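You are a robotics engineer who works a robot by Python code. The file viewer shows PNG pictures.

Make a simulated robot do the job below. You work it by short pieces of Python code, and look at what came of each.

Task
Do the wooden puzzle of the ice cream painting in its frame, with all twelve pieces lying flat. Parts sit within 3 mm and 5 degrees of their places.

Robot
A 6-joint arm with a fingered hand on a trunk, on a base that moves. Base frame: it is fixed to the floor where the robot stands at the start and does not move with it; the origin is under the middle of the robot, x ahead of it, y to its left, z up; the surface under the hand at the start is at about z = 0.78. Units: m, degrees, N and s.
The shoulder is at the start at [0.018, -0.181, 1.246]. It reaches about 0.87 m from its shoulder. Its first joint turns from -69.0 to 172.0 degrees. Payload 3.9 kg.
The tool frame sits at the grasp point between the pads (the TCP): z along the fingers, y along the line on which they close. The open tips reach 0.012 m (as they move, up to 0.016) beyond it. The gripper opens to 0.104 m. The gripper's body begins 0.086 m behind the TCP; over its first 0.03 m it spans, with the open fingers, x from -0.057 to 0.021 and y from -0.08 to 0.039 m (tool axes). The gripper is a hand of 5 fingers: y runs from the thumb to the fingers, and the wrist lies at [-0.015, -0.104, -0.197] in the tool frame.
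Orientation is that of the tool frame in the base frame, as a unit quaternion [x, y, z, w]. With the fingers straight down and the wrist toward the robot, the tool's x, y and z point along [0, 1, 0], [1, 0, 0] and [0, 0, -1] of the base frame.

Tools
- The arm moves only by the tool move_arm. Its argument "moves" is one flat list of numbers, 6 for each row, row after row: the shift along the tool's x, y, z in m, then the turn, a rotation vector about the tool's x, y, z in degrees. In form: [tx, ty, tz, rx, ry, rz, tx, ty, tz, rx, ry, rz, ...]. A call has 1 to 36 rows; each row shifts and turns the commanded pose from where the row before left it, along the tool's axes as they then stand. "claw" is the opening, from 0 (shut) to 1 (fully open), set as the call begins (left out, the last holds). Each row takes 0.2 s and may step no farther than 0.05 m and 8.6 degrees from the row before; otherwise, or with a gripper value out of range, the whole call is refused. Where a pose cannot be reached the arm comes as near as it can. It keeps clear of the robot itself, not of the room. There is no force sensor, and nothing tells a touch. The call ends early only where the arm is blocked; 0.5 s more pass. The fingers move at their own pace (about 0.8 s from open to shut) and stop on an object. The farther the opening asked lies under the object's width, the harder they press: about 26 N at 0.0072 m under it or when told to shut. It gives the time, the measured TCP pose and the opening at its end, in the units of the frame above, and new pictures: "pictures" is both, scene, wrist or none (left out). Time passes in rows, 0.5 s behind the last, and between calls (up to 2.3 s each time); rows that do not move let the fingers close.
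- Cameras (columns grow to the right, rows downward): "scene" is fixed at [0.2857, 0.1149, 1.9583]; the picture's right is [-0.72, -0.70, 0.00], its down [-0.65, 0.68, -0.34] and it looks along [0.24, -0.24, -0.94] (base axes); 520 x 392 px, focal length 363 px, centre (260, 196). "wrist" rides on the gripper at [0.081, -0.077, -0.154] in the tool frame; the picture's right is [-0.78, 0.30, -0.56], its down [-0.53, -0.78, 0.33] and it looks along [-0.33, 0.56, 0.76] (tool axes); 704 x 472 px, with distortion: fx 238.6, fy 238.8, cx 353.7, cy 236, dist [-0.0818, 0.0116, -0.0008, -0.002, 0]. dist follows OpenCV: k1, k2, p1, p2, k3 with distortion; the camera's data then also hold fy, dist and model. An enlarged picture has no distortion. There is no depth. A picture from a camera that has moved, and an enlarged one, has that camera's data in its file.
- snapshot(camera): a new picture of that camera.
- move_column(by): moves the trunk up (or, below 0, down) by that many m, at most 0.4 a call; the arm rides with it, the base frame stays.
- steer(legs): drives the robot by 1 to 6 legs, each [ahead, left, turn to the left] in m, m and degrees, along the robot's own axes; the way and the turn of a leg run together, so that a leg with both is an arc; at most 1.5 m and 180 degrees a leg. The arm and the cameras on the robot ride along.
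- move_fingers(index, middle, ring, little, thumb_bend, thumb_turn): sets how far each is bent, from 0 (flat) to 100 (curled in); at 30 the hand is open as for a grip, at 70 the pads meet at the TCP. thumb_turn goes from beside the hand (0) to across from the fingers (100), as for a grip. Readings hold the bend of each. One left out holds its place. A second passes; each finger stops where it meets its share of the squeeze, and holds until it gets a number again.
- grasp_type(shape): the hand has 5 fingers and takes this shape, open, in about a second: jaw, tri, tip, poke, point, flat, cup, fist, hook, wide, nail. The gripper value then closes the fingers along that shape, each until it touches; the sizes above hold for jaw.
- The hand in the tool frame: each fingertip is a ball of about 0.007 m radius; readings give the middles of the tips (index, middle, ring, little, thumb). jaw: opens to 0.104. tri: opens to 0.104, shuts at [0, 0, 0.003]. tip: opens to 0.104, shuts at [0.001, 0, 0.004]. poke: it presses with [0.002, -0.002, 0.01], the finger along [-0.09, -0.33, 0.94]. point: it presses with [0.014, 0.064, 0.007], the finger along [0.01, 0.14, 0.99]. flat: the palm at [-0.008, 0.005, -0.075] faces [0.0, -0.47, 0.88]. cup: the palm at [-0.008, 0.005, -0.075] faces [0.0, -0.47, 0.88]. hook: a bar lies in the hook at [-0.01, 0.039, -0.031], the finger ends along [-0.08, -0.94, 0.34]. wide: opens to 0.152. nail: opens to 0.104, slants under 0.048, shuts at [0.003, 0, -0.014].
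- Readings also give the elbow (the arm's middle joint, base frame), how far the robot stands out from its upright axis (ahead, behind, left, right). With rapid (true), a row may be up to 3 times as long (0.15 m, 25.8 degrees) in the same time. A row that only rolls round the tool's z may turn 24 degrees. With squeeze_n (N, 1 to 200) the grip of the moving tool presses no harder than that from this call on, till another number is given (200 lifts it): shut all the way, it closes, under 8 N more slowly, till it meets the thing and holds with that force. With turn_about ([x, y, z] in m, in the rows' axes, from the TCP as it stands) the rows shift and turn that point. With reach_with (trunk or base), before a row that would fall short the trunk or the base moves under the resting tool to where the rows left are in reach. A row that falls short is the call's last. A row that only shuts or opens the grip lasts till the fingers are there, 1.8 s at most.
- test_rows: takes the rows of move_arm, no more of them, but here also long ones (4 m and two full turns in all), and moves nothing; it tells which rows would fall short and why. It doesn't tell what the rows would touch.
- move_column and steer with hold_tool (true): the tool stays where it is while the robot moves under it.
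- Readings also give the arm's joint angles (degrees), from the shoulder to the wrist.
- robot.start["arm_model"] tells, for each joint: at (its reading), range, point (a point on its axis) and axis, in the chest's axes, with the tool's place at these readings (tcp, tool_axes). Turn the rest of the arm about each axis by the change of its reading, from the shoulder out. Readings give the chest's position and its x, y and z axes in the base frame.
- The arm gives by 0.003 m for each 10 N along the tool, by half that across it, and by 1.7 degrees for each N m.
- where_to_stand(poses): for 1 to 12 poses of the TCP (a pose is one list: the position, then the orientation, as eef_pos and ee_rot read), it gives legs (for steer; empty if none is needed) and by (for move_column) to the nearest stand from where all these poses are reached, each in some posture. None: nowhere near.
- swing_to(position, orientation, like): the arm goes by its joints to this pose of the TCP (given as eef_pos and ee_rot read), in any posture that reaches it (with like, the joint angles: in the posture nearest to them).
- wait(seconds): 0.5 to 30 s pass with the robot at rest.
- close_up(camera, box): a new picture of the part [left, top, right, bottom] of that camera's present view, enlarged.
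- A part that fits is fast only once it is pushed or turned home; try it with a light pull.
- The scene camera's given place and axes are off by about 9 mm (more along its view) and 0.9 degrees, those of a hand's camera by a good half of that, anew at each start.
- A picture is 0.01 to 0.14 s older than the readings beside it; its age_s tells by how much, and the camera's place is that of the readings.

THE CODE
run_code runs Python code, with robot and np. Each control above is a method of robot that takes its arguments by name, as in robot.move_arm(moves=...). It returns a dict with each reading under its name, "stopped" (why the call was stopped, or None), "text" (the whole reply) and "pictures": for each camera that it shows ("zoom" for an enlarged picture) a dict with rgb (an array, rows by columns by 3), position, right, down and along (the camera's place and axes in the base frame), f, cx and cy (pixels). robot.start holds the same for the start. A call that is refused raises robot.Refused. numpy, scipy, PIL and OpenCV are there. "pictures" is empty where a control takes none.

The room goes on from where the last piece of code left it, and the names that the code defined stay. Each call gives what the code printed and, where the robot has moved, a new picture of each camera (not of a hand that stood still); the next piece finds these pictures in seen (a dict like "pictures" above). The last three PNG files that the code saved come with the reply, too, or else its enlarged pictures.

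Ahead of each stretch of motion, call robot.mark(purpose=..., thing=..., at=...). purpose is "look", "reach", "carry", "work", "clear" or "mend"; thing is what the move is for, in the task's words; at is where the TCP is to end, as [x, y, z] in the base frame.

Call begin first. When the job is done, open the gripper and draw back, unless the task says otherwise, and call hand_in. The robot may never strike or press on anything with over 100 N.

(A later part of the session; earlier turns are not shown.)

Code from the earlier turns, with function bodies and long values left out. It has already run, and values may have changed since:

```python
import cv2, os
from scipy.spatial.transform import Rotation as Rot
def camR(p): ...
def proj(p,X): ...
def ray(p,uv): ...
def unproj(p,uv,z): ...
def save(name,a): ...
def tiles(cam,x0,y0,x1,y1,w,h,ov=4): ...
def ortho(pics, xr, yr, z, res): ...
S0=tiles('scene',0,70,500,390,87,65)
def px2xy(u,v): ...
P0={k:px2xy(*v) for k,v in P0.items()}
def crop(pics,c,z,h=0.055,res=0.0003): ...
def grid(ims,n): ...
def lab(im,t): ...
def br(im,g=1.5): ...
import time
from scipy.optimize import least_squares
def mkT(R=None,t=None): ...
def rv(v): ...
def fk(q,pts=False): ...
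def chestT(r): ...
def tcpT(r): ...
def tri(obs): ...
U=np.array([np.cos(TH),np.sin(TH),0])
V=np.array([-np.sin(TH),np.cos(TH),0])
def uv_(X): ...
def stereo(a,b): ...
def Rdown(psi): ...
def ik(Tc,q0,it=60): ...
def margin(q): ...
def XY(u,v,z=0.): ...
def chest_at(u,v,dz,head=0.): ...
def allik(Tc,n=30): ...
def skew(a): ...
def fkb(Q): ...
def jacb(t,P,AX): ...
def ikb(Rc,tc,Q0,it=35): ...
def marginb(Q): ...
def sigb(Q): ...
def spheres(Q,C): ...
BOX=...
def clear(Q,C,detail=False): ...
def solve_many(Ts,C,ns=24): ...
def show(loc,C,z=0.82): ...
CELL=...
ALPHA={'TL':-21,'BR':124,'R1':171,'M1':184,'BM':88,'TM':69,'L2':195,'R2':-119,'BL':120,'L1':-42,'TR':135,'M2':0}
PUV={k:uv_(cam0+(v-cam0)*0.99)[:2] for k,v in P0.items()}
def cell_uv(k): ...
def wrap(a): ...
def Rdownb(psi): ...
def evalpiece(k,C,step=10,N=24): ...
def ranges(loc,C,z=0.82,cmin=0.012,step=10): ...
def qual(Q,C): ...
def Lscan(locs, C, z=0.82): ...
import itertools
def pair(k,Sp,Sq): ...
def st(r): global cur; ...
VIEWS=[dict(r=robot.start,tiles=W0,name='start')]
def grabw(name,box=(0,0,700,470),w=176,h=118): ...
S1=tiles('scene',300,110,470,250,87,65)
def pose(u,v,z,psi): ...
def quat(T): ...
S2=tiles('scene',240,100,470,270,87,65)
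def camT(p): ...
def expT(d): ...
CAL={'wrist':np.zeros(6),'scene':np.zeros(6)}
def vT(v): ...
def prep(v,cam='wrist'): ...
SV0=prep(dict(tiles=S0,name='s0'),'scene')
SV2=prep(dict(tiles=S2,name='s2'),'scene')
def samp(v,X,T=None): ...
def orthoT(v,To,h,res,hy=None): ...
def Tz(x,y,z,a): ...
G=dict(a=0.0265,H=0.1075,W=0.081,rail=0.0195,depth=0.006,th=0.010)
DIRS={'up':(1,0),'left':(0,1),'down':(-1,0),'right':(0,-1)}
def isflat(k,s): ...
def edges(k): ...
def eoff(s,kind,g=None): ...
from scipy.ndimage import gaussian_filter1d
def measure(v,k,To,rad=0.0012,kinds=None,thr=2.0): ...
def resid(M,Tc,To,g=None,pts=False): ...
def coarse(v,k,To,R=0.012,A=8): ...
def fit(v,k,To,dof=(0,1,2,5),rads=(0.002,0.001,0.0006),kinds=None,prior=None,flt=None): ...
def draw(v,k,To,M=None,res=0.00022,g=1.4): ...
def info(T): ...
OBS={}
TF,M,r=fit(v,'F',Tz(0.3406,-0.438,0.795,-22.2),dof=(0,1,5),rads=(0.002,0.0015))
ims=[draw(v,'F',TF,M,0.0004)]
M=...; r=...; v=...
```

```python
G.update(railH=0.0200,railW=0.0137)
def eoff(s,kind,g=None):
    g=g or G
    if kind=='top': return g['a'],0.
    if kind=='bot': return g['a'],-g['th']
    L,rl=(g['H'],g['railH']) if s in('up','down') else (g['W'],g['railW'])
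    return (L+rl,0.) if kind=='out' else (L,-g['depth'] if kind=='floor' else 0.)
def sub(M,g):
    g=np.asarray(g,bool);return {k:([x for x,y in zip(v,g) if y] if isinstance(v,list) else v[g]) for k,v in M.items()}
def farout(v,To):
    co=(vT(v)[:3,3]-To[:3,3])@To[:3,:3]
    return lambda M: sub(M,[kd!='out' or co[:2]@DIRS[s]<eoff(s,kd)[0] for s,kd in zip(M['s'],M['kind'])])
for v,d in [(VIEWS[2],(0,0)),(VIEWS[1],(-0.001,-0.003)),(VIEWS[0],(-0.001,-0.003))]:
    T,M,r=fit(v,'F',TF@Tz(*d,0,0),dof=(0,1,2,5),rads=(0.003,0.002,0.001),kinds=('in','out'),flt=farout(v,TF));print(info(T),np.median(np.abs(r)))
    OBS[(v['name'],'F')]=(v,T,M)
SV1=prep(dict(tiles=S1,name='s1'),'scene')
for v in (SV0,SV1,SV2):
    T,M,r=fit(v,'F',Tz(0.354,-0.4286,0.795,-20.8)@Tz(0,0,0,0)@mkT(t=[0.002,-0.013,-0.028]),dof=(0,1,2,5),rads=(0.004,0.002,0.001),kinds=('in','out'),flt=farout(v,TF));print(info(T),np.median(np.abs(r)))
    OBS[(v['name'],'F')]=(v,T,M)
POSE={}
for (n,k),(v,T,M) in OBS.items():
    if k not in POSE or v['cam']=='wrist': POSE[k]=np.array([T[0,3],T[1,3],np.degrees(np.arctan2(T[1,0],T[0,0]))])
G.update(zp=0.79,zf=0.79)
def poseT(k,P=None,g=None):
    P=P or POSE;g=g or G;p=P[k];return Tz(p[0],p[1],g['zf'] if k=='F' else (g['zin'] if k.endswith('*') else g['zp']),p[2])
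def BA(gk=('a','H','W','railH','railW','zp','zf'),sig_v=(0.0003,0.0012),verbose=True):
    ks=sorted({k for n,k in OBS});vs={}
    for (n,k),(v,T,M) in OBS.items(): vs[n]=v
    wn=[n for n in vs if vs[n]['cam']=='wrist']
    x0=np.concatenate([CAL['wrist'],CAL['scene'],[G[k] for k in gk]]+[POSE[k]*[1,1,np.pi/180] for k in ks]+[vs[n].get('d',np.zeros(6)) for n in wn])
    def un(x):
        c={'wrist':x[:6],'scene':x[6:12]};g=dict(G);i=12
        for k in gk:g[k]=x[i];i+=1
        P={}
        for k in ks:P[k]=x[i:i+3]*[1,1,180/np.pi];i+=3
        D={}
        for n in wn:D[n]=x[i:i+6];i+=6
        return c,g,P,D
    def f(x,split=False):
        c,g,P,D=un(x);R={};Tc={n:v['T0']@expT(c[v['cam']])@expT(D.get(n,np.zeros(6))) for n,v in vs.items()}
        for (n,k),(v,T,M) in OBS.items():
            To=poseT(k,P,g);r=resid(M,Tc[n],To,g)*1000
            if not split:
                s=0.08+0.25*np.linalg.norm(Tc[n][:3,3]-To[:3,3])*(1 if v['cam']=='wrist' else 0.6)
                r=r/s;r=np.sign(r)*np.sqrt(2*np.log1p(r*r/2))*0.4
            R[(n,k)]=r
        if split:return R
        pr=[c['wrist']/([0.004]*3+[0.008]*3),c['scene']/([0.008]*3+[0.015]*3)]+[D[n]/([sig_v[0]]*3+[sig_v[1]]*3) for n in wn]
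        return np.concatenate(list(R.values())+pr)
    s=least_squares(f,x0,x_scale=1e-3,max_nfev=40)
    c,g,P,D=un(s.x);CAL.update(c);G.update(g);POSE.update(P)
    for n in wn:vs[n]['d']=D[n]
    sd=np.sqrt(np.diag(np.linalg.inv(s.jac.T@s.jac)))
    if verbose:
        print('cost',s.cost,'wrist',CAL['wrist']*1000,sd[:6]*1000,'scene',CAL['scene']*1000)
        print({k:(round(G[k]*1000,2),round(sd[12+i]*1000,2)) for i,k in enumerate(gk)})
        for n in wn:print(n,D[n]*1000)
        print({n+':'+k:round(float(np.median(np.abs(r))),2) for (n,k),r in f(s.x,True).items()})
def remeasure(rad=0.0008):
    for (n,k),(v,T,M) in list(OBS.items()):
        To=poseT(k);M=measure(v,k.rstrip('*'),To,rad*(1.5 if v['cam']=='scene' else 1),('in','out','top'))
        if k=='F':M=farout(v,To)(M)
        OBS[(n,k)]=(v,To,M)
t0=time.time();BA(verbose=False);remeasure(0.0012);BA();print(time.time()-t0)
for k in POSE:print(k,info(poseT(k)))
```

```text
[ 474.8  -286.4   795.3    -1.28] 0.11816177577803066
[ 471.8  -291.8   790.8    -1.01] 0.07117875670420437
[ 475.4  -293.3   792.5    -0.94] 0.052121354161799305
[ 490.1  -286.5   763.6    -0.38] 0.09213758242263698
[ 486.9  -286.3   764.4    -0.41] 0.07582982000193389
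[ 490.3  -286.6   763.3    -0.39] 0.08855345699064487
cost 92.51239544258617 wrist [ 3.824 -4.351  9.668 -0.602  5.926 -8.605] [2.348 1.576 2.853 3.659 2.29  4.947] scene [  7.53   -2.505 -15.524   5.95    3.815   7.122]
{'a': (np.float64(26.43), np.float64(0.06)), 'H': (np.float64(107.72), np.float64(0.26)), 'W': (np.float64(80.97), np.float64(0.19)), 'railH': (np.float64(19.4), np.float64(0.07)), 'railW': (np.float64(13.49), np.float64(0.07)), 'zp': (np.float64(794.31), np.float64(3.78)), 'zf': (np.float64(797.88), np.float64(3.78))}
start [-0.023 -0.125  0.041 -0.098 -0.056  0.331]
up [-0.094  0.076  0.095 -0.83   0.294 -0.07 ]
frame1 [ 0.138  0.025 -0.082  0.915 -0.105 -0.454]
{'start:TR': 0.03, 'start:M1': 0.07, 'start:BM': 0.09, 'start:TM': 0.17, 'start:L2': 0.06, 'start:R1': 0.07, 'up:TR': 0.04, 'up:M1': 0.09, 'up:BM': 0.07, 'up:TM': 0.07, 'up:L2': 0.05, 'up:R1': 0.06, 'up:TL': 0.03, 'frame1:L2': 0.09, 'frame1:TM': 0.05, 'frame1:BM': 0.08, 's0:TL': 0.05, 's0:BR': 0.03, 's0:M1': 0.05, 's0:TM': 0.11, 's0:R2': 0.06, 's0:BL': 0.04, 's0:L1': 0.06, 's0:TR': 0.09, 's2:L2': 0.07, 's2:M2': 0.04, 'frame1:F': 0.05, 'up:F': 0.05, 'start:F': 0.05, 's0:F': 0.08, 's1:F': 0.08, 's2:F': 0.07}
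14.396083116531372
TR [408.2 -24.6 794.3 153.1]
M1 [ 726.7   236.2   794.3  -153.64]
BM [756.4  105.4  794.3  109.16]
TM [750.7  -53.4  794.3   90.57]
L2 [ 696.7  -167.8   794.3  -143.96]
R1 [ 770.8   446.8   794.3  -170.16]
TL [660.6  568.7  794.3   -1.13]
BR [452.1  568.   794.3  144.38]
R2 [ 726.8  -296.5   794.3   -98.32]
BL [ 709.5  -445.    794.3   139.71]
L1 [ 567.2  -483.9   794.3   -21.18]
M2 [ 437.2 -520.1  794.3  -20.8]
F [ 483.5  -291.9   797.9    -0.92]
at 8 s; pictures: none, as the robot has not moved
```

```python
def sideview(v,X0,h=0.02,res=0.0001,zr=(-0.02,0.03)):
    Tc=vT(v);d=X0-Tc[:3,3];d[2]=0;d/=np.linalg.norm(d);rgt=np.array([d[1],-d[0],0])
    zs=np.arange(zr[1],zr[0],-res);xs=np.arange(-h,h,res);Z,Xx=np.meshgrid(zs,xs,indexing='ij')
    im=br(samp(v,X0+Xx[...,None]*rgt+Z[...,None]*np.array([0,0,1.]))[0].clip(0,255).astype(np.uint8),1.4).copy()
    for z in np.arange(np.ceil(zr[0]/0.005)*0.005,zr[1],0.005):
        y=int((zr[1]-z)/res);cv2.line(im,(0,y),(25,y),(255,255,255),1);cv2.putText(im,'%d'%round(z*1000),(28,y+4),0,0.45,(255,255,255),1)
    cv2.line(im,(len(xs)//2,0),(len(xs)//2,len(zs)),(0,0,255),1)
    return im
v=VIEWS[2]
ims=[sideview(v,poseT(k)[:3,3]) for k in ('BM','TM','L2','M2')]
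ims+=[sideview(v,(poseT(k)@np.array([a*G['a'],b*G['a'],0,1]))[:3]) for k,a,b in (('BM',-1,1),('TM',-1,1))]
ims+=[sideview(v,(poseT('F')@np.array([G['H'],-G['W'],0,1]))[:3]),sideview(VIEWS[1],(poseT('F')@np.array([-G['H']-G['railH'],G['W']+G['railW'],0,1]))[:3])]
save('a.png',grid(ims,4))
def rayT(v,X,T=None):
    d=X-vT(v)[:3,3];return d/np.linalg.norm(d)
def ptri(obs):
    A=np.zeros((3,3));b=np.zeros(3)
    for v,p,uv in obs:
        T=vT(v);d=T[:3,:3]@(np.linalg.inv(camR(p).T)@ray(p,np.array(uv,float)));d/=np.linalg.norm(d);M=np.eye(3)-np.outer(d,d);A+=M;b+=M@T[:3,3]
    return np.linalg.solve(A,b)
print('flame',uv_(ptri([(VIEWS[0],robot.start['pictures']['wrist'],(249.5,393)),(VIEWS[2],seen['wrist'],(172,359))])))
```

```text
flame [ 0.417 -0.13   0.83 ]
at 8 s; pictures: a.png
```

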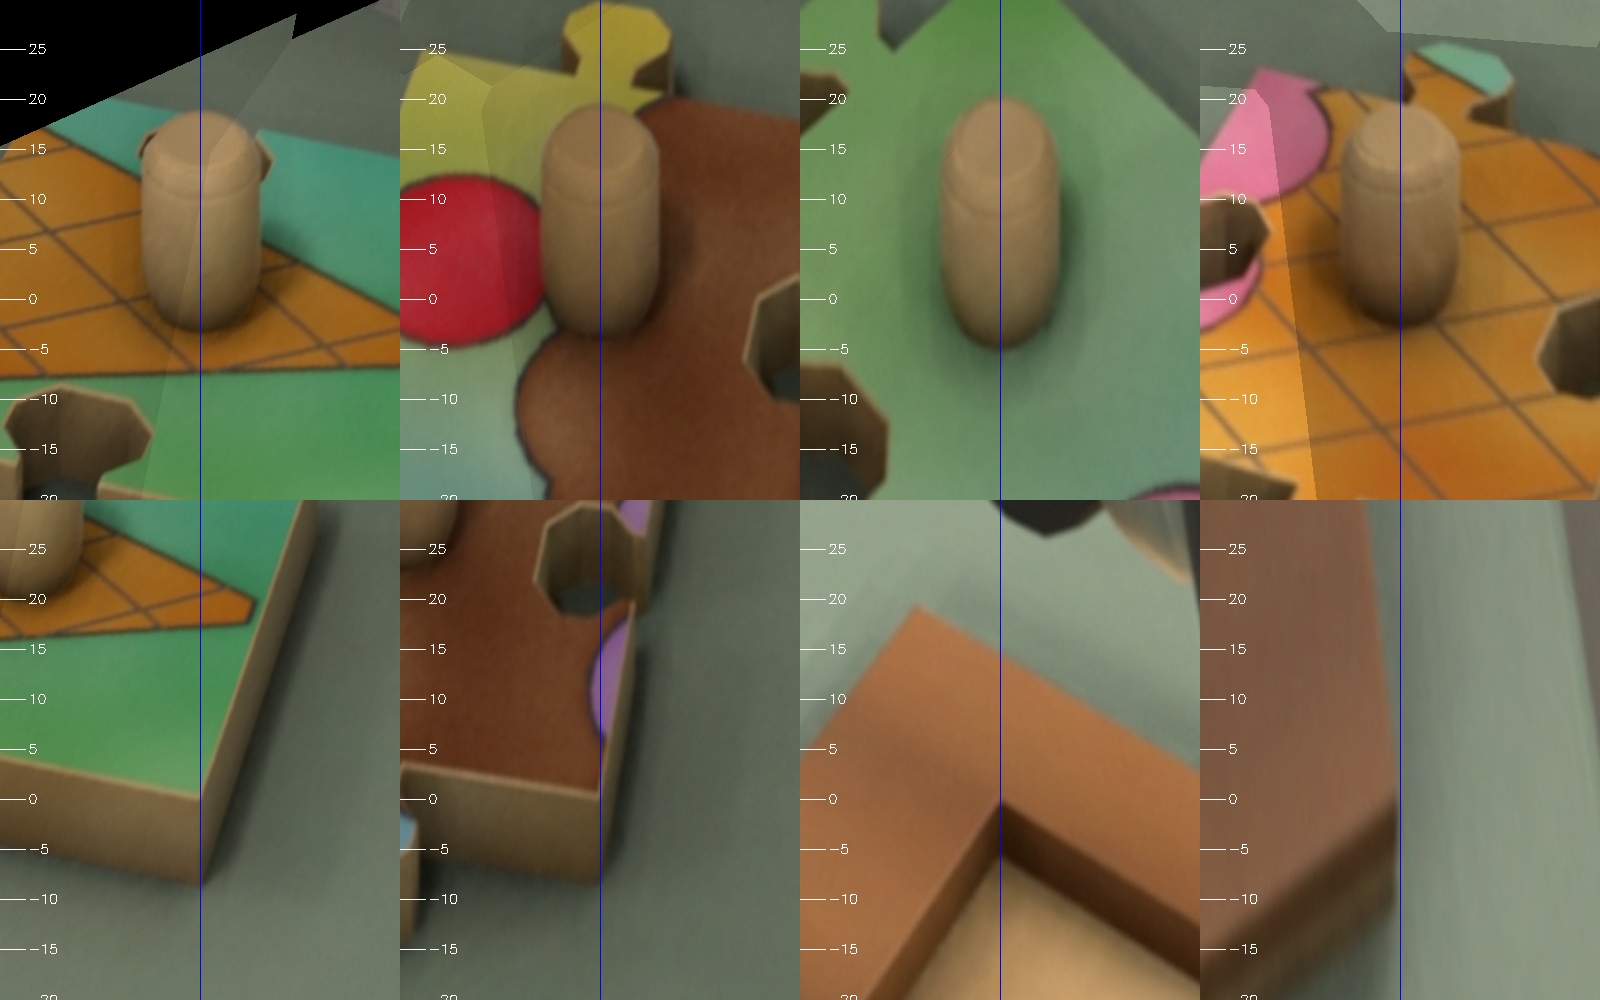

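```python
G.update(th=0.0087,depth=0.0057)
def tipview(v,i,h=0.018,res=0.0001,T=None):
    Tt=tcpT(v['r']);X0=Tt[:3,:3]@np.array(v['r']['fingertips'][i])+Tt[:3,3]
    Tc=vT(v) if T is None else T;d=X0-Tc[:3,3];d/=np.linalg.norm(d)
    rg=Tc[:3,0]-d*(d@Tc[:3,0]);rg/=np.linalg.norm(rg);dn=np.cross(d,rg)
    xs=np.arange(-h,h,res)+res/2;A,B=np.meshgrid(xs,xs,indexing='ij')
    im=br(samp(v,X0+A[...,None]*dn+B[...,None]*rg,Tc)[0].clip(0,255).astype(np.uint8),1.4).copy()
    c=len(xs)//2;cv2.circle(im,(c,c),int(0.007/res),(255,0,0),1);cv2.circle(im,(c,c),2,(255,0,0),-1);return im
v=VIEWS[2]
save('a.png',grid([tipview(v,i) for i in (0,1,4)]+[tipview(v,i,T=v['T0']) for i in (0,1,4)],3))
print(np.linalg.inv(tcpT(v['r']))@v['T0']);print(np.linalg.inv(tcpT(v['r']))@vT(v))
```

```text
[[-0.775 -0.535 -0.335  0.082]
 [ 0.297 -0.778  0.554 -0.076]
 [-0.557  0.33   0.762 -0.153]
 [ 0.     0.     0.     1.   ]]
[[-0.769 -0.542 -0.34   0.078]
 [ 0.301 -0.775  0.556 -0.066]
 [-0.564  0.325  0.759 -0.15 ]
 [ 0.     0.     0.     1.   ]]
at 8 s; pictures: a.png
```

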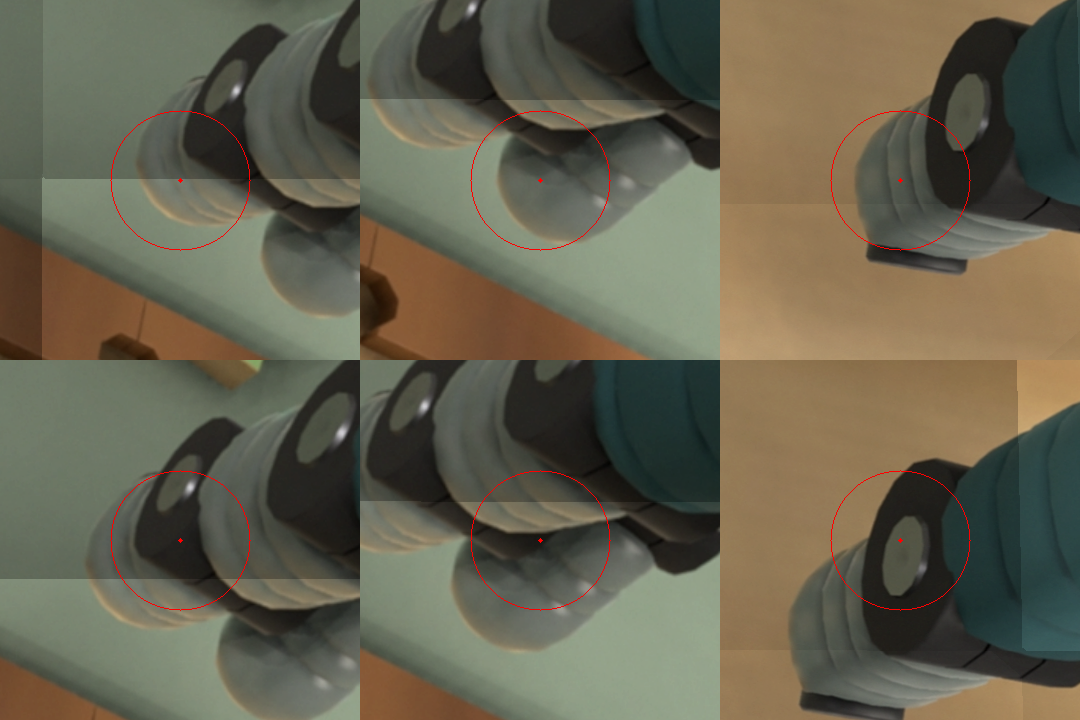

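```python
TIPS=[]
def addtip(v,i,dx,dy):
    Tt=tcpT(v['r']);X0=Tt[:3,:3]@np.array(v['r']['fingertips'][i])+Tt[:3,3]
    Tc=vT(v);d=X0-Tc[:3,3];d/=np.linalg.norm(d);rg=Tc[:3,0]-d*(d@Tc[:3,0]);rg/=np.linalg.norm(rg);dn=np.cross(d,rg)
    e=(X0+dx*rg+dy*dn-Tc[:3,3])@Tc[:3,:3];TIPS.append((np.linalg.inv(Tt)@v['T0'],e/np.linalg.norm(e),np.array(v['r']['fingertips'][i])))
addtip(v,0,0.002,-0.0015);addtip(v,1,0.0022,-0.0002);addtip(v,4,0.0024,0.0005)
def tipres(c):
    out=[]
    for T0,e,X in TIPS:
        T=T0@expT(c);out.append(np.cross((X-T[:3,3])@T[:3,:3],e))
    return np.concatenate(out)
import inspect
def BA(gk=('a','H','W','railH','railW','zp','zf'),sig_v=(0.0003,0.0012),verbose=True):
    ks=sorted({k for n,k in OBS});vs={}
    for (n,k),(v,T,M) in OBS.items(): vs[n]=v
    wn=[n for n in vs if vs[n]['cam']=='wrist']
    x0=np.concatenate([CAL['wrist'],CAL['scene'],[G[k] for k in gk]]+[POSE[k]*[1,1,np.pi/180] for k in ks]+[vs[n].get('d',np.zeros(6)) for n in wn])
    for (v,T,M) in OBS.values():
        M['u']=sorted(set(zip(M['s'],M['kind'])));M['ui']=np.array([M['u'].index(sk) for sk in zip(M['s'],M['kind'])],int)
    def un(x):
        c={'wrist':x[:6],'scene':x[6:12]};g=dict(G);i=12
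        for k in gk:g[k]=x[i];i+=1
        P={}
        for k in ks:P[k]=x[i:i+3]*[1,1,180/np.pi];i+=3
        D={}
        for n in wn:D[n]=x[i:i+6];i+=6
        return c,g,P,D
    def f(x,split=False):
        c,g,P,D=un(x);R={};E={k:expT(c[k]) for k in c};Tc={n:v['T0']@E[v['cam']]@expT(D.get(n,np.zeros(6))) for n,v in vs.items()}
        Ti={k:np.linalg.inv(poseT(k,P,g)) for k in ks}
        for (n,k),(v,T,M) in OBS.items():
            if not len(M['m']):continue
            T=Ti[k]@Tc[n];d=M['ray']@T[:3,:3].T;o=T[:3,3];LZ=np.array([eoff(*sk,g) for sk in M['u']])[M['ui']]
            r=(((o+d*((LZ[:,1]-o[2])/d[:,2])[:,None])[:,:2]*M['n']).sum(1)-LZ[:,0])*1000
            if not split:
                s=0.08+0.25*np.linalg.norm(o)*(1 if v['cam']=='wrist' else 0.6)
                r=r/s;r=np.sign(r)*np.sqrt(2*np.log1p(r*r/2))*0.4
            R[(n,k)]=r
        if split:return R
        pr=[c['wrist']/([0.006]*3+[0.008]*3),c['scene']/([0.01]*3+[0.015]*3),tipres(c['wrist'])/0.0009]+[D[n]/([sig_v[0]]*3+[sig_v[1]]*3) for n in wn]
        return np.concatenate(list(R.values())+pr)
    s=least_squares(f,x0,x_scale=1e-3,max_nfev=25,ftol=1e-6)
    c,g,P,D=un(s.x);CAL.update(c);G.update(g);POSE.update(P)
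    for n in wn:vs[n]['d']=D[n]
    sd=np.sqrt(np.diag(np.linalg.inv(s.jac.T@s.jac)))
    if verbose:
        print('cost %.1f'%s.cost,'wrist',CAL['wrist']*1000,sd[:6]*1000,'scene',CAL['scene']*1000,'tips',tipres(CAL['wrist'])*1000)
        print({k:(round(float(G[k])*1000,2),round(float(sd[12+i])*1000,2)) for i,k in enumerate(gk)})
        for n in wn:print(n,D[n]*1000)
        print({n+':'+k:round(float(np.median(np.abs(r))),2) for (n,k),r in f(s.x,True).items() if np.median(np.abs(r))>0.1})
BA()
for k in POSE:print(k,info(poseT(k)))
def celloff(k): r,c=CELL[k];return np.array([(1.5-r)*G['p'],(1-c)*G['p'],0])
G['p']=0.05365
def cellT(k,TF=None): TF=poseT('F') if TF is None else TF;return TF@mkT(t=celloff(k))
def upd():
    for k in CELL:
        if k in POSE: PUV[k]=uv_(poseT(k)[:3,3])[:2];ALPHA[k]=POSE[k][2]-POSE['F'][2]-21
upd()
def cell_uv(k): return uv_(cellT(k)[:3,3])[:2]
BOX['candle']=([0.385,-0.16,0.7],[0.445,-0.10,0.84]);BOX['right']=([-2,-2,0],[2,-0.592,3])
Cup=chestT(cur)
def chest_at(u,v,dz,head=0.):
    R=Rot.from_euler('z',head,degrees=True).as_matrix();d=dz-0.1
    return mkT(R,XY(u,v,0))@mkT(rv([0,-d*0.32,0])@Cup[:3,:3],Cup[:3,3]+[-0.08*d+0.002,0,d])
SC={};near=['TR','L1','L2','R2','BL','M2','TM','BM']
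for ub,vv,h in itertools.product((0.05,0.08),(-0.08,-0.04,0,0.04,0.08),(-10,-5,0,5,10)):
    locs=[(k,w) for k in near for w in (0,1)]
    s,Q=Lscan([cell_uv(k) if w else PUV[k] for k,w in locs],chest_at(ub,vv,0.1,h),0.815)
    SC[(ub,vv,h,0.1)]={l:s[i] for i,l in enumerate(locs)}
TAB={S:{k:pair(k,S,S) for k in near} for S in SC}
for S in sorted(SC,key=lambda S:-sum(min(max(t[0],0),1)**2 for t in TAB[S].values()))[:10]: print(S,' '.join(f"{k}:{t[0]:.1f}{t[1]}" for k,t in TAB[S].items()))
```

```text
cost 90.2 wrist [ 1.876 -3.611 12.108 -0.3    5.78  -8.937] [0.517 0.555 1.275 1.896 1.409 2.591] scene [  7.362  -1.284 -13.19    5.999   3.517   6.675] tips [ 0.564 -0.197 -0.028 -0.632 -0.14   0.059  0.096  0.53  -0.304]
{'a': (26.45, 0.06), 'H': (107.79, 0.24), 'W': (81.02, 0.18), 'railH': (19.41, 0.07), 'railW': (13.5, 0.07), 'zp': (790.86, 1.55), 'zf': (794.45, 1.56)}
start [-0.007 -0.131  0.058 -0.069 -0.018  0.297]
up [-0.048  0.068  0.053 -0.778  0.354 -0.097]
frame1 [ 0.089  0.057 -0.068  0.836 -0.175 -0.48 ]
{'start:TM': 0.17, 's0:TM': 0.11}
TR [408.3  -24.3  790.9  153.13]
M1 [ 727.    236.9   790.9  -153.61]
BM [756.7  106.   790.9  109.19]
TM [751.1 -52.9 790.9  90.6]
L2 [ 697.1  -167.4   790.9  -143.93]
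R1 [ 770.9   447.7   790.9  -170.13]
TL [660.6 569.6 790.9  -1.1]
BR [452.   568.8  790.9  144.41]
R2 [ 727.3  -296.2   790.9   -98.29]
BL [ 710.1  -444.8   790.9   139.74]
L1 [ 567.6  -483.7   790.9   -21.15]
M2 [ 437.6  -520.1   790.9   -20.77]
F [ 483.8  -291.7   794.4    -0.89]
(0.08, 0, 5, 0.1) TR:1.7(110, -44) L1:1.6(-70, -49) L2:1.4(-20, 123) R2:1.1(20, 117) BL:0.9(-70, 149) M2:1.0(-110, -90) TM:0.7(-10, -101) BM:0.2(10, -100)
(0.08, -0.04, 5, 0.1) TR:1.6(100, -54) L1:1.7(-70, -49) L2:1.5(-30, 113) R2:1.2(20, 117) BL:0.9(-70, 149) M2:1.1(-100, -80) TM:0.7(-10, -101) BM:-1.00
(0.05, -0.04, 10, 0.1) TR:1.7(110, -44) L1:1.6(-70, -49) L2:1.4(-20, 123) R2:1.1(20, 117) BL:0.9(-60, 159) M2:0.9(-100, -80) TM:0.7(-10, -101) BM:-1.00
(0.08, 0.04, 5, 0.1) TR:1.7(110, -44) L1:1.5(-70, -49) L2:1.3(-10, 133) R2:1.0(20, 117) BL:0.7(-60, 159) M2:1.0(-110, -90) TM:0.8(-20, -111) BM:0.3(0, -110)
(0.08, 0.04, 10, 0.1) TR:1.6(100, -54) L1:1.3(-80, -59) L2:1.2(0, 143) R2:0.9(20, 117) BL:1.0(-50, 169) M2:0.8(-120, -100) TM:0.7(-20, -111) BM:0.4(-10, -120)
(0.08, -0.04, 10, 0.1) TR:1.7(110, -44) L1:1.5(-80, -59) L2:1.4(-20, 123) R2:1.1(40, 137) BL:1.0(-60, 159) M2:0.8(-110, -90) TM:0.6(-10, -101) BM:0.1(20, -90)
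(0.08, 0.08, 0, 0.1) TR:1.7(110, -44) L1:1.5(-70, -49) L2:1.4(-20, 123) R2:1.0(0, 97) BL:-1.00 M2:1.2(-100, -80) TM:0.9(-30, -121) BM:0.3(0, -110)
(0.08, 0, 10, 0.1) TR:1.7(110, -44) L1:1.4(-80, -59) L2:1.3(-10, 133) R2:1.0(30, 127) BL:1.0(-60, 159) M2:0.6(-110, -90) TM:0.7(-10, -101) BM:0.2(10, -100)
(0.08, 0.08, -5, 0.1) TR:1.6(100, -54) L1:1.6(-60, -39) L2:1.5(-30, 113) R2:1.1(-20, 77) BL:-1.00 M2:1.3(-110, -90) TM:0.9(-30, -121) BM:0.2(10, -100)
(0.05, 0, 10, 0.1) TR:1.7(110, -44) L1:1.5(-70, -49) L2:1.3(-10, 133) R2:1.0(20, 117) BL:0.8(-50, 169) M2:0.9(-110, -90) TM:0.7(-10, -101) BM:-1.00
at 8 s; pictures: none, as the robot has not moved
```

```python
def leg_to(u,v,h):
    x,y,hd=cur['robot x, y, heading'];d=XY(u,v)[:2]-[x,y];a=np.radians(hd);dh=np.radians(wrap(h-hd))
    d=np.array([[np.cos(a),np.sin(a)],[-np.sin(a),np.cos(a)]])@d
    if abs(dh)>1e-3:
        Vm=np.array([[np.sin(dh),-(1-np.cos(dh))],[1-np.cos(dh),np.sin(dh)]])/dh;d=np.linalg.solve(Vm,d)
    return [float(d[0]),float(d[1]),float(np.degrees(dh))]
robot.mark(purpose='reach',thing='yellow corner piece',at=list(map(float,poseT('TR')[:3,3]+[0,0,0.014])))
l=leg_to(0.08,-0.02,4);print(l)
r=st(robot.steer(legs=[l]));print(r['text'])
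```

```text
[0.06793479173364642, -0.04985193860314495, 4.0]
t 9.8 uvz [ 0.587 -0.205  0.926] psi -6.07 tilt 0.00 w 0.1024 q [-12.0, 27.9, 0.0, 118.3, 2.3, -76.2, 44.3] chest [0.038, -0.0539, 1.3472] stopped None
time: 9.8
eef_pos: [0.4746, -0.402, 0.9259]
ee_rot: [0.853, 0.522, 0.0, 0.0]
gripper_width: 0.1024
shape: tri
bend: [31.0, 30.0, 95.0, 96.0, 30.0, 97.0]
fingertips: [[0.0074, 0.0576, 0.0034], [-0.009, 0.0595, 0.004], [-0.0252, -0.0066, -0.0556], [-0.0353, -0.0077, -0.0619], [0.0004, -0.0599, 0.0019]]
joint angles: [-12.0, 27.9, 0.0, 118.3, 2.3, -76.2, 44.3]
elbow: [0.071, -0.3844, 1.056]
trunk travel left (down, up): [-0.451, 0.007]
robot x, y, heading: [0.07, -0.047, 3.9]
stands out: [0.444, 0.325, 0.288, 0.446]
chest position: [0.038, -0.0539, 1.3472]
chest axes: [[0.9976, 0.0697, -0.0001], [-0.0697, 0.9976, 0.0032], [0.0003, -0.0032, 1.0]]
at 10 s; pictures: scene, wrist
```

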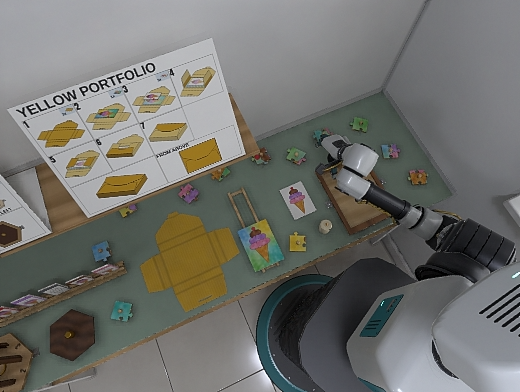

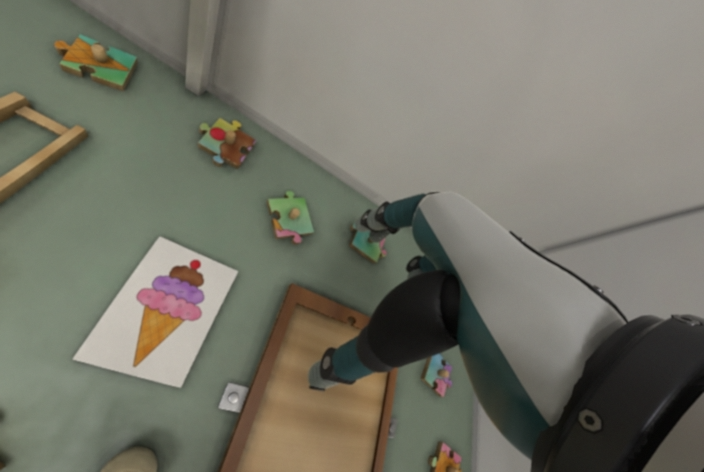

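```python
from scipy.interpolate import BSpline
def addobs(v,ks,dof=(0,1,5),show=True,rads=(0.003,0.0015,0.0008)):
    ims=[]
    for k in ks:
        kk=k.rstrip('*');T0=poseT(k)
        T,M,r=fit(v,kk,T0,dof=dof,rads=rads,kinds=('in','out','top'),flt=farout(v,T0) if k=='F' else None)
        print(v['name'],k,info(T),'d',(info(T)-info(T0)).round(2),len(r),np.median(np.abs(r)).round(3))
        if len(r)>15: OBS[(v['name'],k)]=(v,T,M)
        ims.append(draw(v,kk,T,M,0.0006 if k=='F' else 0.00022))
    if show: save('fit.png',grid(ims,4))
v=prep(grabw('steer1',(0,0,500,470),118,79))
addobs(v,['BM','TM','L2','F','L1'],show=False);BA()
def spline(W,n=400):
    W=np.array(W,float);k=min(3,len(W)-1);t=np.concatenate([[0]*k,np.linspace(0,1,len(W)-k+1),[1]*k])
    return BSpline(t,W,k)(np.linspace(0,1,n))
def timed(D,vmax=0.04,wmax=8.0,acc=0.3,vend=0.25):
    d=np.diff(D,axis=0);ds=np.sqrt((np.linalg.norm(d[:,:3],axis=1)/vmax)**2+(d[:,3]/wmax)**2)+1e-9
    s=np.concatenate([[0],np.cumsum(ds)]);L=s[-1];m=(s[1:]+s[:-1])/2
    vel=np.minimum(1,np.minimum(np.sqrt(2*acc*m)+0.05,np.sqrt(2*acc*vend*(L-m))+0.03))
    t=np.concatenate([[0],np.cumsum(ds/vel)]);n=max(1,int(np.ceil(t[-1])))
    ts=np.linspace(0,t[-1],n+1)[1:]
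    return np.array([np.interp(ts,t,D[:,i]) for i in range(D.shape[1])]).T
def state(T): return np.array([T[:3,3]@U,T[:3,3]@V,T[2,3],wrap(np.degrees(np.arctan2(T[1,1],T[0,1]))+21)])
def rows_of(Ts,T0):
    out=[]
    for T in Ts:
        D=np.linalg.inv(T0)@T;out+=list(D[:3,3])+list(np.degrees(Rot.from_matrix(D[:3,:3]).as_rotvec()));T0=T
    return [round(float(x),6) for x in out]
def check(Ts,C=None,q=None,verbose=True):
    C=chestT(cur) if C is None else C;q=np.array(cur['joint angles']) if q is None else q;Q=[q];Ci=np.linalg.inv(C);good=True
    for T in Ts:
        q,ok=ik(Ci@T,q);good&=ok;Q.append(q)
    Q=np.array(Q)
    if verbose: print('n',len(Ts),'ik',good,'margin %.1f'%marginb(Q).min(),'sig %.3f'%sigb(Q).min(),'maxstep %.1f'%np.abs(np.diff(Q,axis=0)).max(),{k:round(float(x.min()),3) for k,x in clear(Q,C,True).items() if x.min()<0.06},'qend',Q[-1].round(0))
    return Q
CMD=tcpT(cur)
def path(W,**kw):
    s0=state(CMD); s0[3]=PSI+wrap(s0[3]-PSI)
    D=timed(spline([s0]+list(W)),**kw);return [pose(*d) for d in D],D
PSI=0
def go(Ts,D=None,**kw):
    global CMD,PSI
    r=robot.move_arm(moves=rows_of(Ts,CMD),**kw);CMD=Ts[-1]
    if D is not None:PSI=D[-1][3]
    st(r);E=np.linalg.inv(CMD)@tcpT(r);print('   meas-cmd (tool) mm',E[:3,3]*1000,'deg',np.degrees(Rot.from_matrix(E[:3,:3]).as_rotvec()));return r
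upd();a=PUV['TR']
Ts,D=path([(0.50,-0.17,0.93,30),(a[0]+0.01,a[1]-0.01,0.91,100),(a[0],a[1],0.845,105)])
check(Ts);print(robot.test_rows(moves=rows_of(Ts,CMD))['text'])
```

```text
steer1 BM [757.   103.8  790.9  109.18] d [ 0.3  -2.2   0.   -0.01] 67 0.093
steer1 TM [751.1  -54.5  790.9   90.46] d [ 0.   -1.6   0.   -0.14] 56 0.073
steer1 L2 [ 697.   -168.2   790.9  -143.89] d [-0.1  -0.8   0.    0.04] 67 0.108
steer1 F [ 484.  -291.3  794.4   -1. ] d [ 0.2   0.4   0.   -0.11] 139 0.068
steer1 L1 [ 567.4  -483.9   790.9   -21.28] d [-0.2  -0.2   0.   -0.13] 57 0.032
cost 105.8 wrist [ 2.016 -3.59  13.057 -0.669  5.687 -8.101] [0.508 0.541 1.244 1.586 1.165 2.146] scene [  5.284  -2.19  -15.232   5.79    4.815   8.014] tips [ 0.418 -0.108 -0.019 -0.751 -0.115  0.07   0.517  0.688 -0.337]
{'a': (26.53, 0.05), 'H': (108.29, 0.19), 'W': (81.37, 0.14), 'railH': (19.52, 0.06), 'railW': (13.55, 0.06), 'zp': (788.68, 1.37), 'zf': (791.88, 1.38)}
start [-0.086 -0.117  0.24  -0.456  0.497  0.697]
up [ 0.03  -0.028 -0.076 -1.171  0.987  0.242]
frame1 [-0.046  0.143  0.507  0.425  0.071 -0.059]
steer1 [ 0.166 -0.013 -0.6    1.209 -1.307 -1.142]
{'start:BM': 0.1, 'start:TM': 0.18, 'up:M1': 0.11, 's0:TM': 0.15}
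n 23 ik True margin 13.1 sig 0.052 maxstep 8.2 {'candle': 0.058} qend [-10.   4.   0. 117.  41. -96. -70.]
every row is in reach
fingertips at the last pose, as now bent (base frame): [[0.37, -0.11, 0.841], [0.387, -0.111, 0.84], [0.396, -0.179, 0.899], [0.407, -0.181, 0.906], [0.366, -0.229, 0.842]]
at 10 s; pictures: scene, wrist, 202_zoom.png, 203_zoom.png, 204_zoom.png
```

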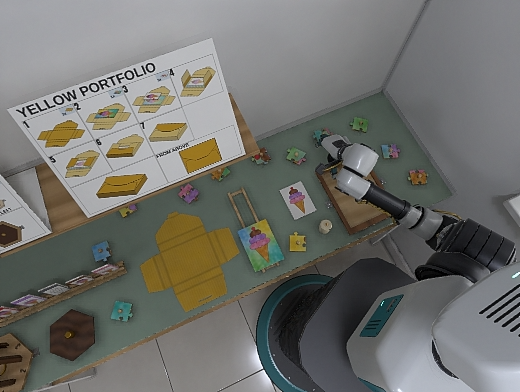

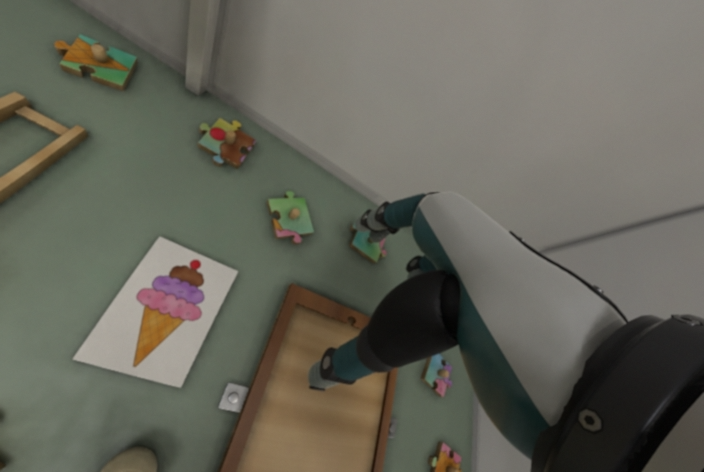

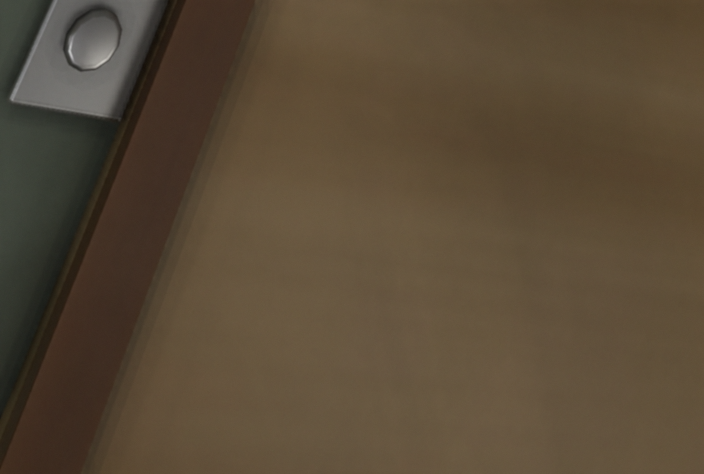

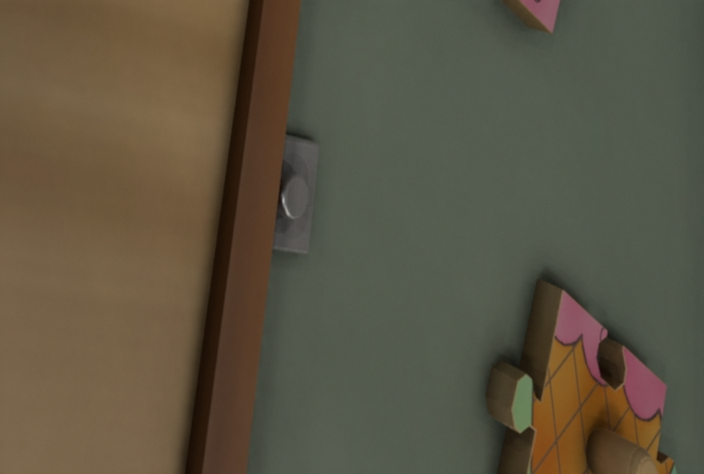

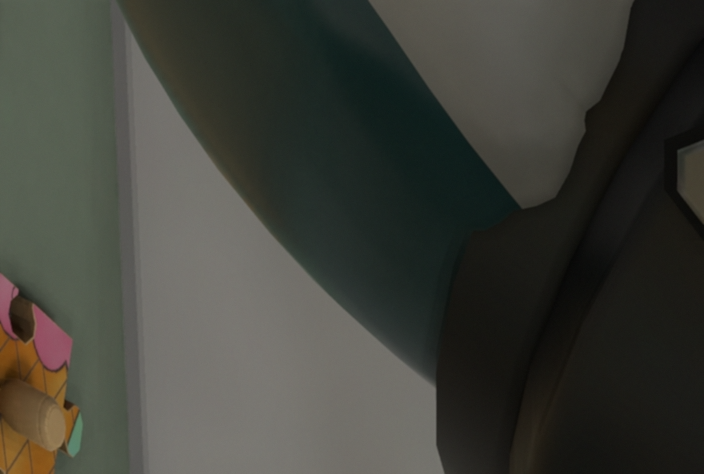

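```python
STAND=1
for v_ in VIEWS: v_['stand']=0
VIEWS[-1]['stand']=1
r=go(Ts,D,claw=0.34);print(r['fingertips'],r['bend'])
def grabw(name,box=(0,0,500,470),w=118,h=79):
    v=prep(dict(r=cur,tiles=tiles('wrist',*box,w,h),name=name,stand=STAND));VIEWS.append(v);return v
v=grabw('hovTR')
addobs(v,['TR'])
```

```text
t 14.7 uvz [ 0.407 -0.024  0.845] psi 105.04 tilt 0.47 w 0.0357 q [-10.5, 4.0, 0.0, 117.6, 40.6, -96.5, -70.5] chest [0.0389, -0.052, 1.347] stopped None
   meas-cmd (tool) mm [1.746 0.508 0.3  ] deg [-0.464 -0.09  -0.041]
[[0.0085, 0.0248, 0.0038], [-0.0087, 0.0236, 0.0031], [-0.0252, -0.0066, -0.0556], [-0.0353, -0.0077, -0.0619], [-0.0005, -0.0251, 0.0029]] [56.0, 57.0, 95.0, 96.0, 56.0, 100.0]
hovTR TR [410.8  -22.   788.7  153.31] d [1.7  2.4  0.   0.27] 75 0.024
at 15 s; pictures: scene, wrist, fit.png
```

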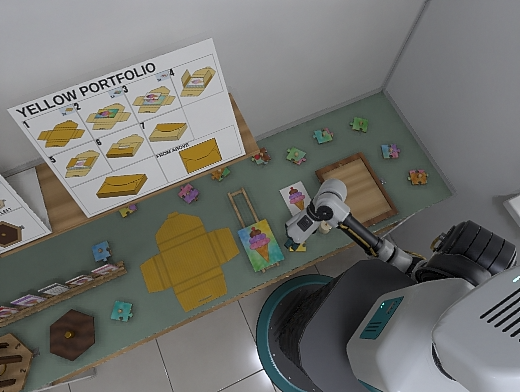

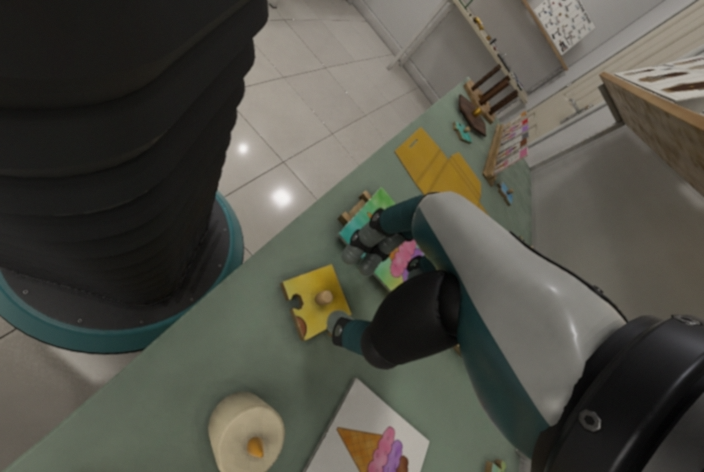

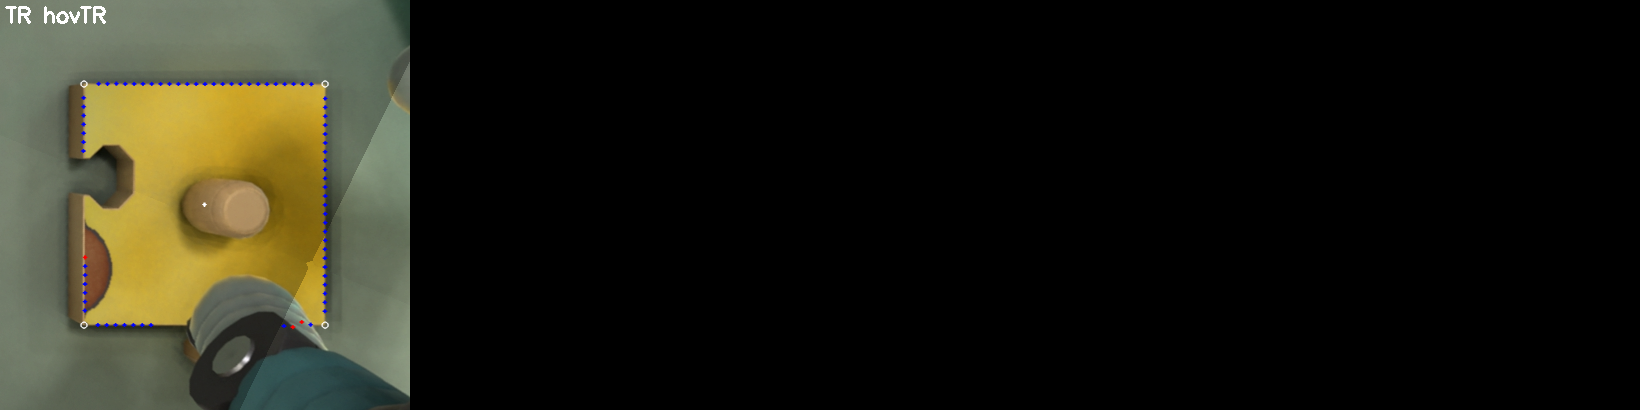

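```python
for v_ in VIEWS: 
    X=np.linalg.inv(tcpT(v_['r']))@v_['T0'];print(v_['name'],X[:3,3]*1000,np.degrees(Rot.from_matrix(X[:3,:3]).as_rotvec()))
SOFF={0:np.zeros(3)}
def ST(s,SO=None):
    o=(SO or SOFF).get(s,np.zeros(3));c=np.array([0.35,-0.35,0]);R=rv([0,0,o[2]]);return mkT(R,c-R@c+[o[0],o[1],0])
def vT(v): return ST(v.get('stand',0))@v['T0']@expT(CAL[v['cam']])@expT(v.get('d',np.zeros(6)))
def BA(gk=('a','H','W','railH','railW','zp','zf'),sig_v=(0.0003,0.0012),verbose=1):
    ks=sorted({k for n,k in OBS});vs={}
    for (n,k),(v,T,M) in OBS.items(): vs[n]=v
    wn=[n for n in vs if vs[n]['cam']=='wrist'];sts=sorted({vs[n]['stand'] for n in wn}-{0})
    x0=np.concatenate([CAL['wrist'],CAL['scene'],[G[k] for k in gk]]+[POSE[k]*[1,1,np.pi/180] for k in ks]+[vs[n].get('d',np.zeros(6)) for n in wn]+[SOFF.get(s,np.zeros(3)) for s in sts])
    for (v,T,M) in OBS.values():
        M['u']=sorted(set(zip(M['s'],M['kind'])));M['ui']=np.array([M['u'].index(sk) for sk in zip(M['s'],M['kind'])],int)
    def un(x):
        c={'wrist':x[:6],'scene':x[6:12]};g=dict(G);i=12
        for k in gk:g[k]=x[i];i+=1
        P={}
        for k in ks:P[k]=x[i:i+3]*[1,1,180/np.pi];i+=3
        D={}
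        for n in wn:D[n]=x[i:i+6];i+=6
        SO={0:np.zeros(3)}
        for s in sts:SO[s]=x[i:i+3];i+=3
        return c,g,P,D,SO
    def f(x,split=False):
        c,g,P,D,SO=un(x);R={};E={k:expT(c[k]) for k in c};SS={s:ST(s,SO) for s in SO}
        Tc={n:SS[v.get('stand',0)]@v['T0']@E[v['cam']]@expT(D.get(n,np.zeros(6))) for n,v in vs.items()}
        Ti={k:np.linalg.inv(poseT(k,P,g)) for k in ks}
        for (n,k),(v,T,M) in OBS.items():
            if not len(M['m']):continue
            T=Ti[k]@Tc[n];d=M['ray']@T[:3,:3].T;o=T[:3,3];LZ=np.array([eoff(*sk,g) for sk in M['u']])[M['ui']]
            r=(((o+d*((LZ[:,1]-o[2])/d[:,2])[:,None])[:,:2]*M['n']).sum(1)-LZ[:,0])*1000
            if not split:
                s=0.08+0.25*np.linalg.norm(o)*(1 if v['cam']=='wrist' else 0.6)
                r=r/s;r=np.sign(r)*np.sqrt(2*np.log1p(r*r/2))*0.4
            R[(n,k)]=r
        if split:return R
        pr=[c['wrist']/([0.005,0.005,0.008]+[0.008]*3),c['scene']/([0.01]*3+[0.015]*3),tipres(c['wrist'])/0.0009]+[D[n]/([sig_v[0]]*3+[sig_v[1]]*3) for n in wn]+[SO[s]/[0.002,0.002,0.003] for s in sts]
        return np.concatenate(list(R.values())+pr)
    s=least_squares(f,x0,x_scale=1e-3,max_nfev=20,ftol=1e-5)
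    c,g,P,D,SO=un(s.x);CAL.update(c);G.update(g);POSE.update(P);SOFF.update(SO)
    for n in wn:vs[n]['d']=D[n]
    sd=np.sqrt(np.diag(np.linalg.inv(s.jac.T@s.jac)))
    if verbose:
        print('cost %.1f'%s.cost,'wrist',CAL['wrist']*1000,sd[:6]*1000,'tips',tipres(CAL['wrist'])*1000)
        print({k:(round(float(G[k])*1000,2),round(float(sd[12+i])*1000,2)) for i,k in enumerate(gk)},{k:o*1000 for k,o in SO.items() if k})
        for n in wn[-(4 if verbose==1 else 99):]:print(n,D[n]*1000)
        print({n+':'+k:round(float(np.median(np.abs(r))),2) for (n,k),r in f(s.x,True).items() if np.median(np.abs(r))>0.12})
BA(verbose=2);print(info(poseT('TR')))
save('a.png',grid([tipview(v,i) for i in (0,1,4)],3))
```

```text
start [  82.933  -77.181 -151.674] [-38.596  38.369 143.745]
up [  82.017  -77.117 -153.075] [-38.392  38.43  143.651]
frame1 [  82.091  -76.021 -153.332] [-38.654  38.277 143.62 ]
steer1 [  82.059  -76.976 -151.5  ] [-38.653  38.349 143.725]
hovTR [  80.887  -75.9   -153.647] [-38.485  38.293 143.564]
cost 107.0 wrist [ 1.691 -4.103 11.842 -1.276  6.036 -7.064] [0.488 0.421 0.882 1.755 1.257 2.387] tips [ 0.852 -0.3   -0.043 -0.387 -0.238  0.036  0.254  0.228 -0.099]
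{'a': (26.49, 0.05), 'H': (108.1, 0.19), 'W': (81.23, 0.14), 'railH': (19.49, 0.06), 'railW': (13.53, 0.06), 'zp': (790.23, 1.15), 'zf': (793.39, 1.15)} {1: array([-0.914,  0.116,  2.408])}
start [-0.113 -0.191  0.296 -0.032  0.294  0.14 ]
up [-0.064 -0.046  0.107 -0.763  0.742 -0.302]
frame1 [-0.007  0.41   0.191  0.513 -0.366 -0.665]
steer1 [ 0.261 -0.286 -0.479  0.773 -0.391  0.156]
hovTR [-0.104  0.025 -0.082 -0.277 -0.277  0.481]
{'start:TM': 0.18, 's0:TM': 0.15}
[408.5  -23.5  790.2  153.12]
at 15 s; pictures: a.png
```

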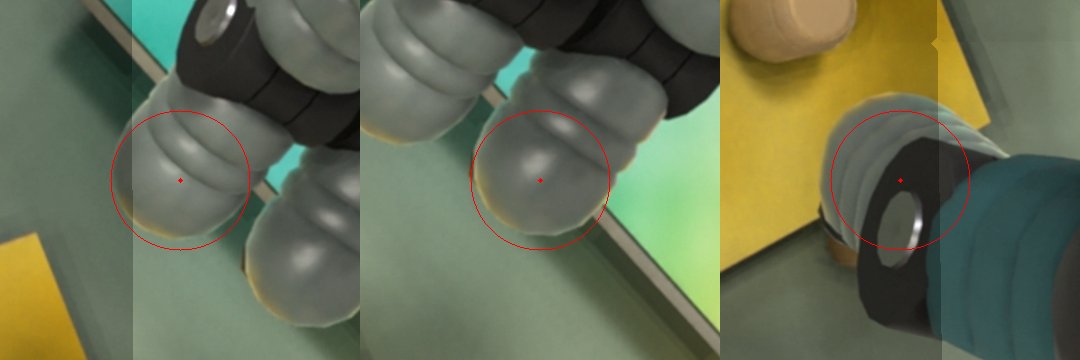

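```python
def CTm():
    X=[np.linalg.inv(tcpT(v_['r']))@v_['T0'] for v_ in VIEWS]
    return mkT(Rot.from_matrix([x[:3,:3] for x in X]).mean().as_matrix(),np.mean([x[:3,3] for x in X],0))
CT=CTm()
TIPS=[(CT,e,X) for _,e,X in TIPS]
def tool_true(v): return vT(v)@np.linalg.inv(CT@expT(CAL['wrist']))
def interpT(A,B,f,fz=None):
    fz=f if fz is None else fz
    d=B[:3,3]-A[:3,3];w=Rot.from_matrix(B[:3,:3]@A[:3,:3].T).as_rotvec()
    return mkT(rv(w*f)@A[:3,:3],A[:3,3]+d*[f,f,fz])
def ss(x): x=np.clip(x,0,1);return x*x*(3-2*x)
def descend(B,n=6,lat=0.55): return [interpT(CMD,B,ss(s/lat),ss(s)) for s in np.linspace(0,1,n+1)[1:]]
GRIP=np.array([0.0,0.002,0.014])
def grasp_target(v,Tp):
    Tt=tool_true(v);s=state(Tt);R=Rdown(s[3]-21)
    T=mkT(R,Tp[:3,3]-R@GRIP)
    return CMD@np.linalg.inv(Tt)@T
BA(verbose=0)
Tp,M,r=fit(v,'TR',poseT('TR'),dof=(0,1,5));print(info(Tp),state(tool_true(v)),state(CMD))
B=grasp_target(v,Tp);print(state(B))
Ts=descend(B);r=go(Ts)
v=grabw('atTR',(230,200,460,430))
Tp2,M,r_=fit(v,'TR',Tp,dof=(0,1,2,5));print(info(Tp2),np.median(np.abs(r_)),'piece in tool',(np.linalg.inv(tool_true(v))@Tp2)[:3,3]*1000, state(tool_true(v)))
save('a.png',grid([draw(v,'TR',Tp2,M),br(robot.close_up(camera='wrist',box=[270,235,400,365])['pictures']['zoom']['rgb'],1.3)],2))
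```

```text
[408.5  -23.5  791.4  153.25] [  0.407  -0.024   0.846 105.264] [  0.409  -0.024   0.845 105.   ]
[  0.411  -0.026   0.805 105.001]
t 16.2 uvz [ 0.411 -0.026  0.804] psi 104.93 tilt 0.34 w 0.0357 q [-10.1, 3.5, 0.0, 110.0, 39.3, -91.2, -75.2] chest [0.0389, -0.0519, 1.347] stopped None
   meas-cmd (tool) mm [0.289 0.038 0.563] deg [-0.051 -0.094  0.074]
[408.8  -23.8  791.6  153.53] 0.029098736742585313 piece in tool [ 0.37   2.722 14.423] [  0.41   -0.026   0.806 105.256]
at 16 s; pictures: scene, wrist, a.png
```

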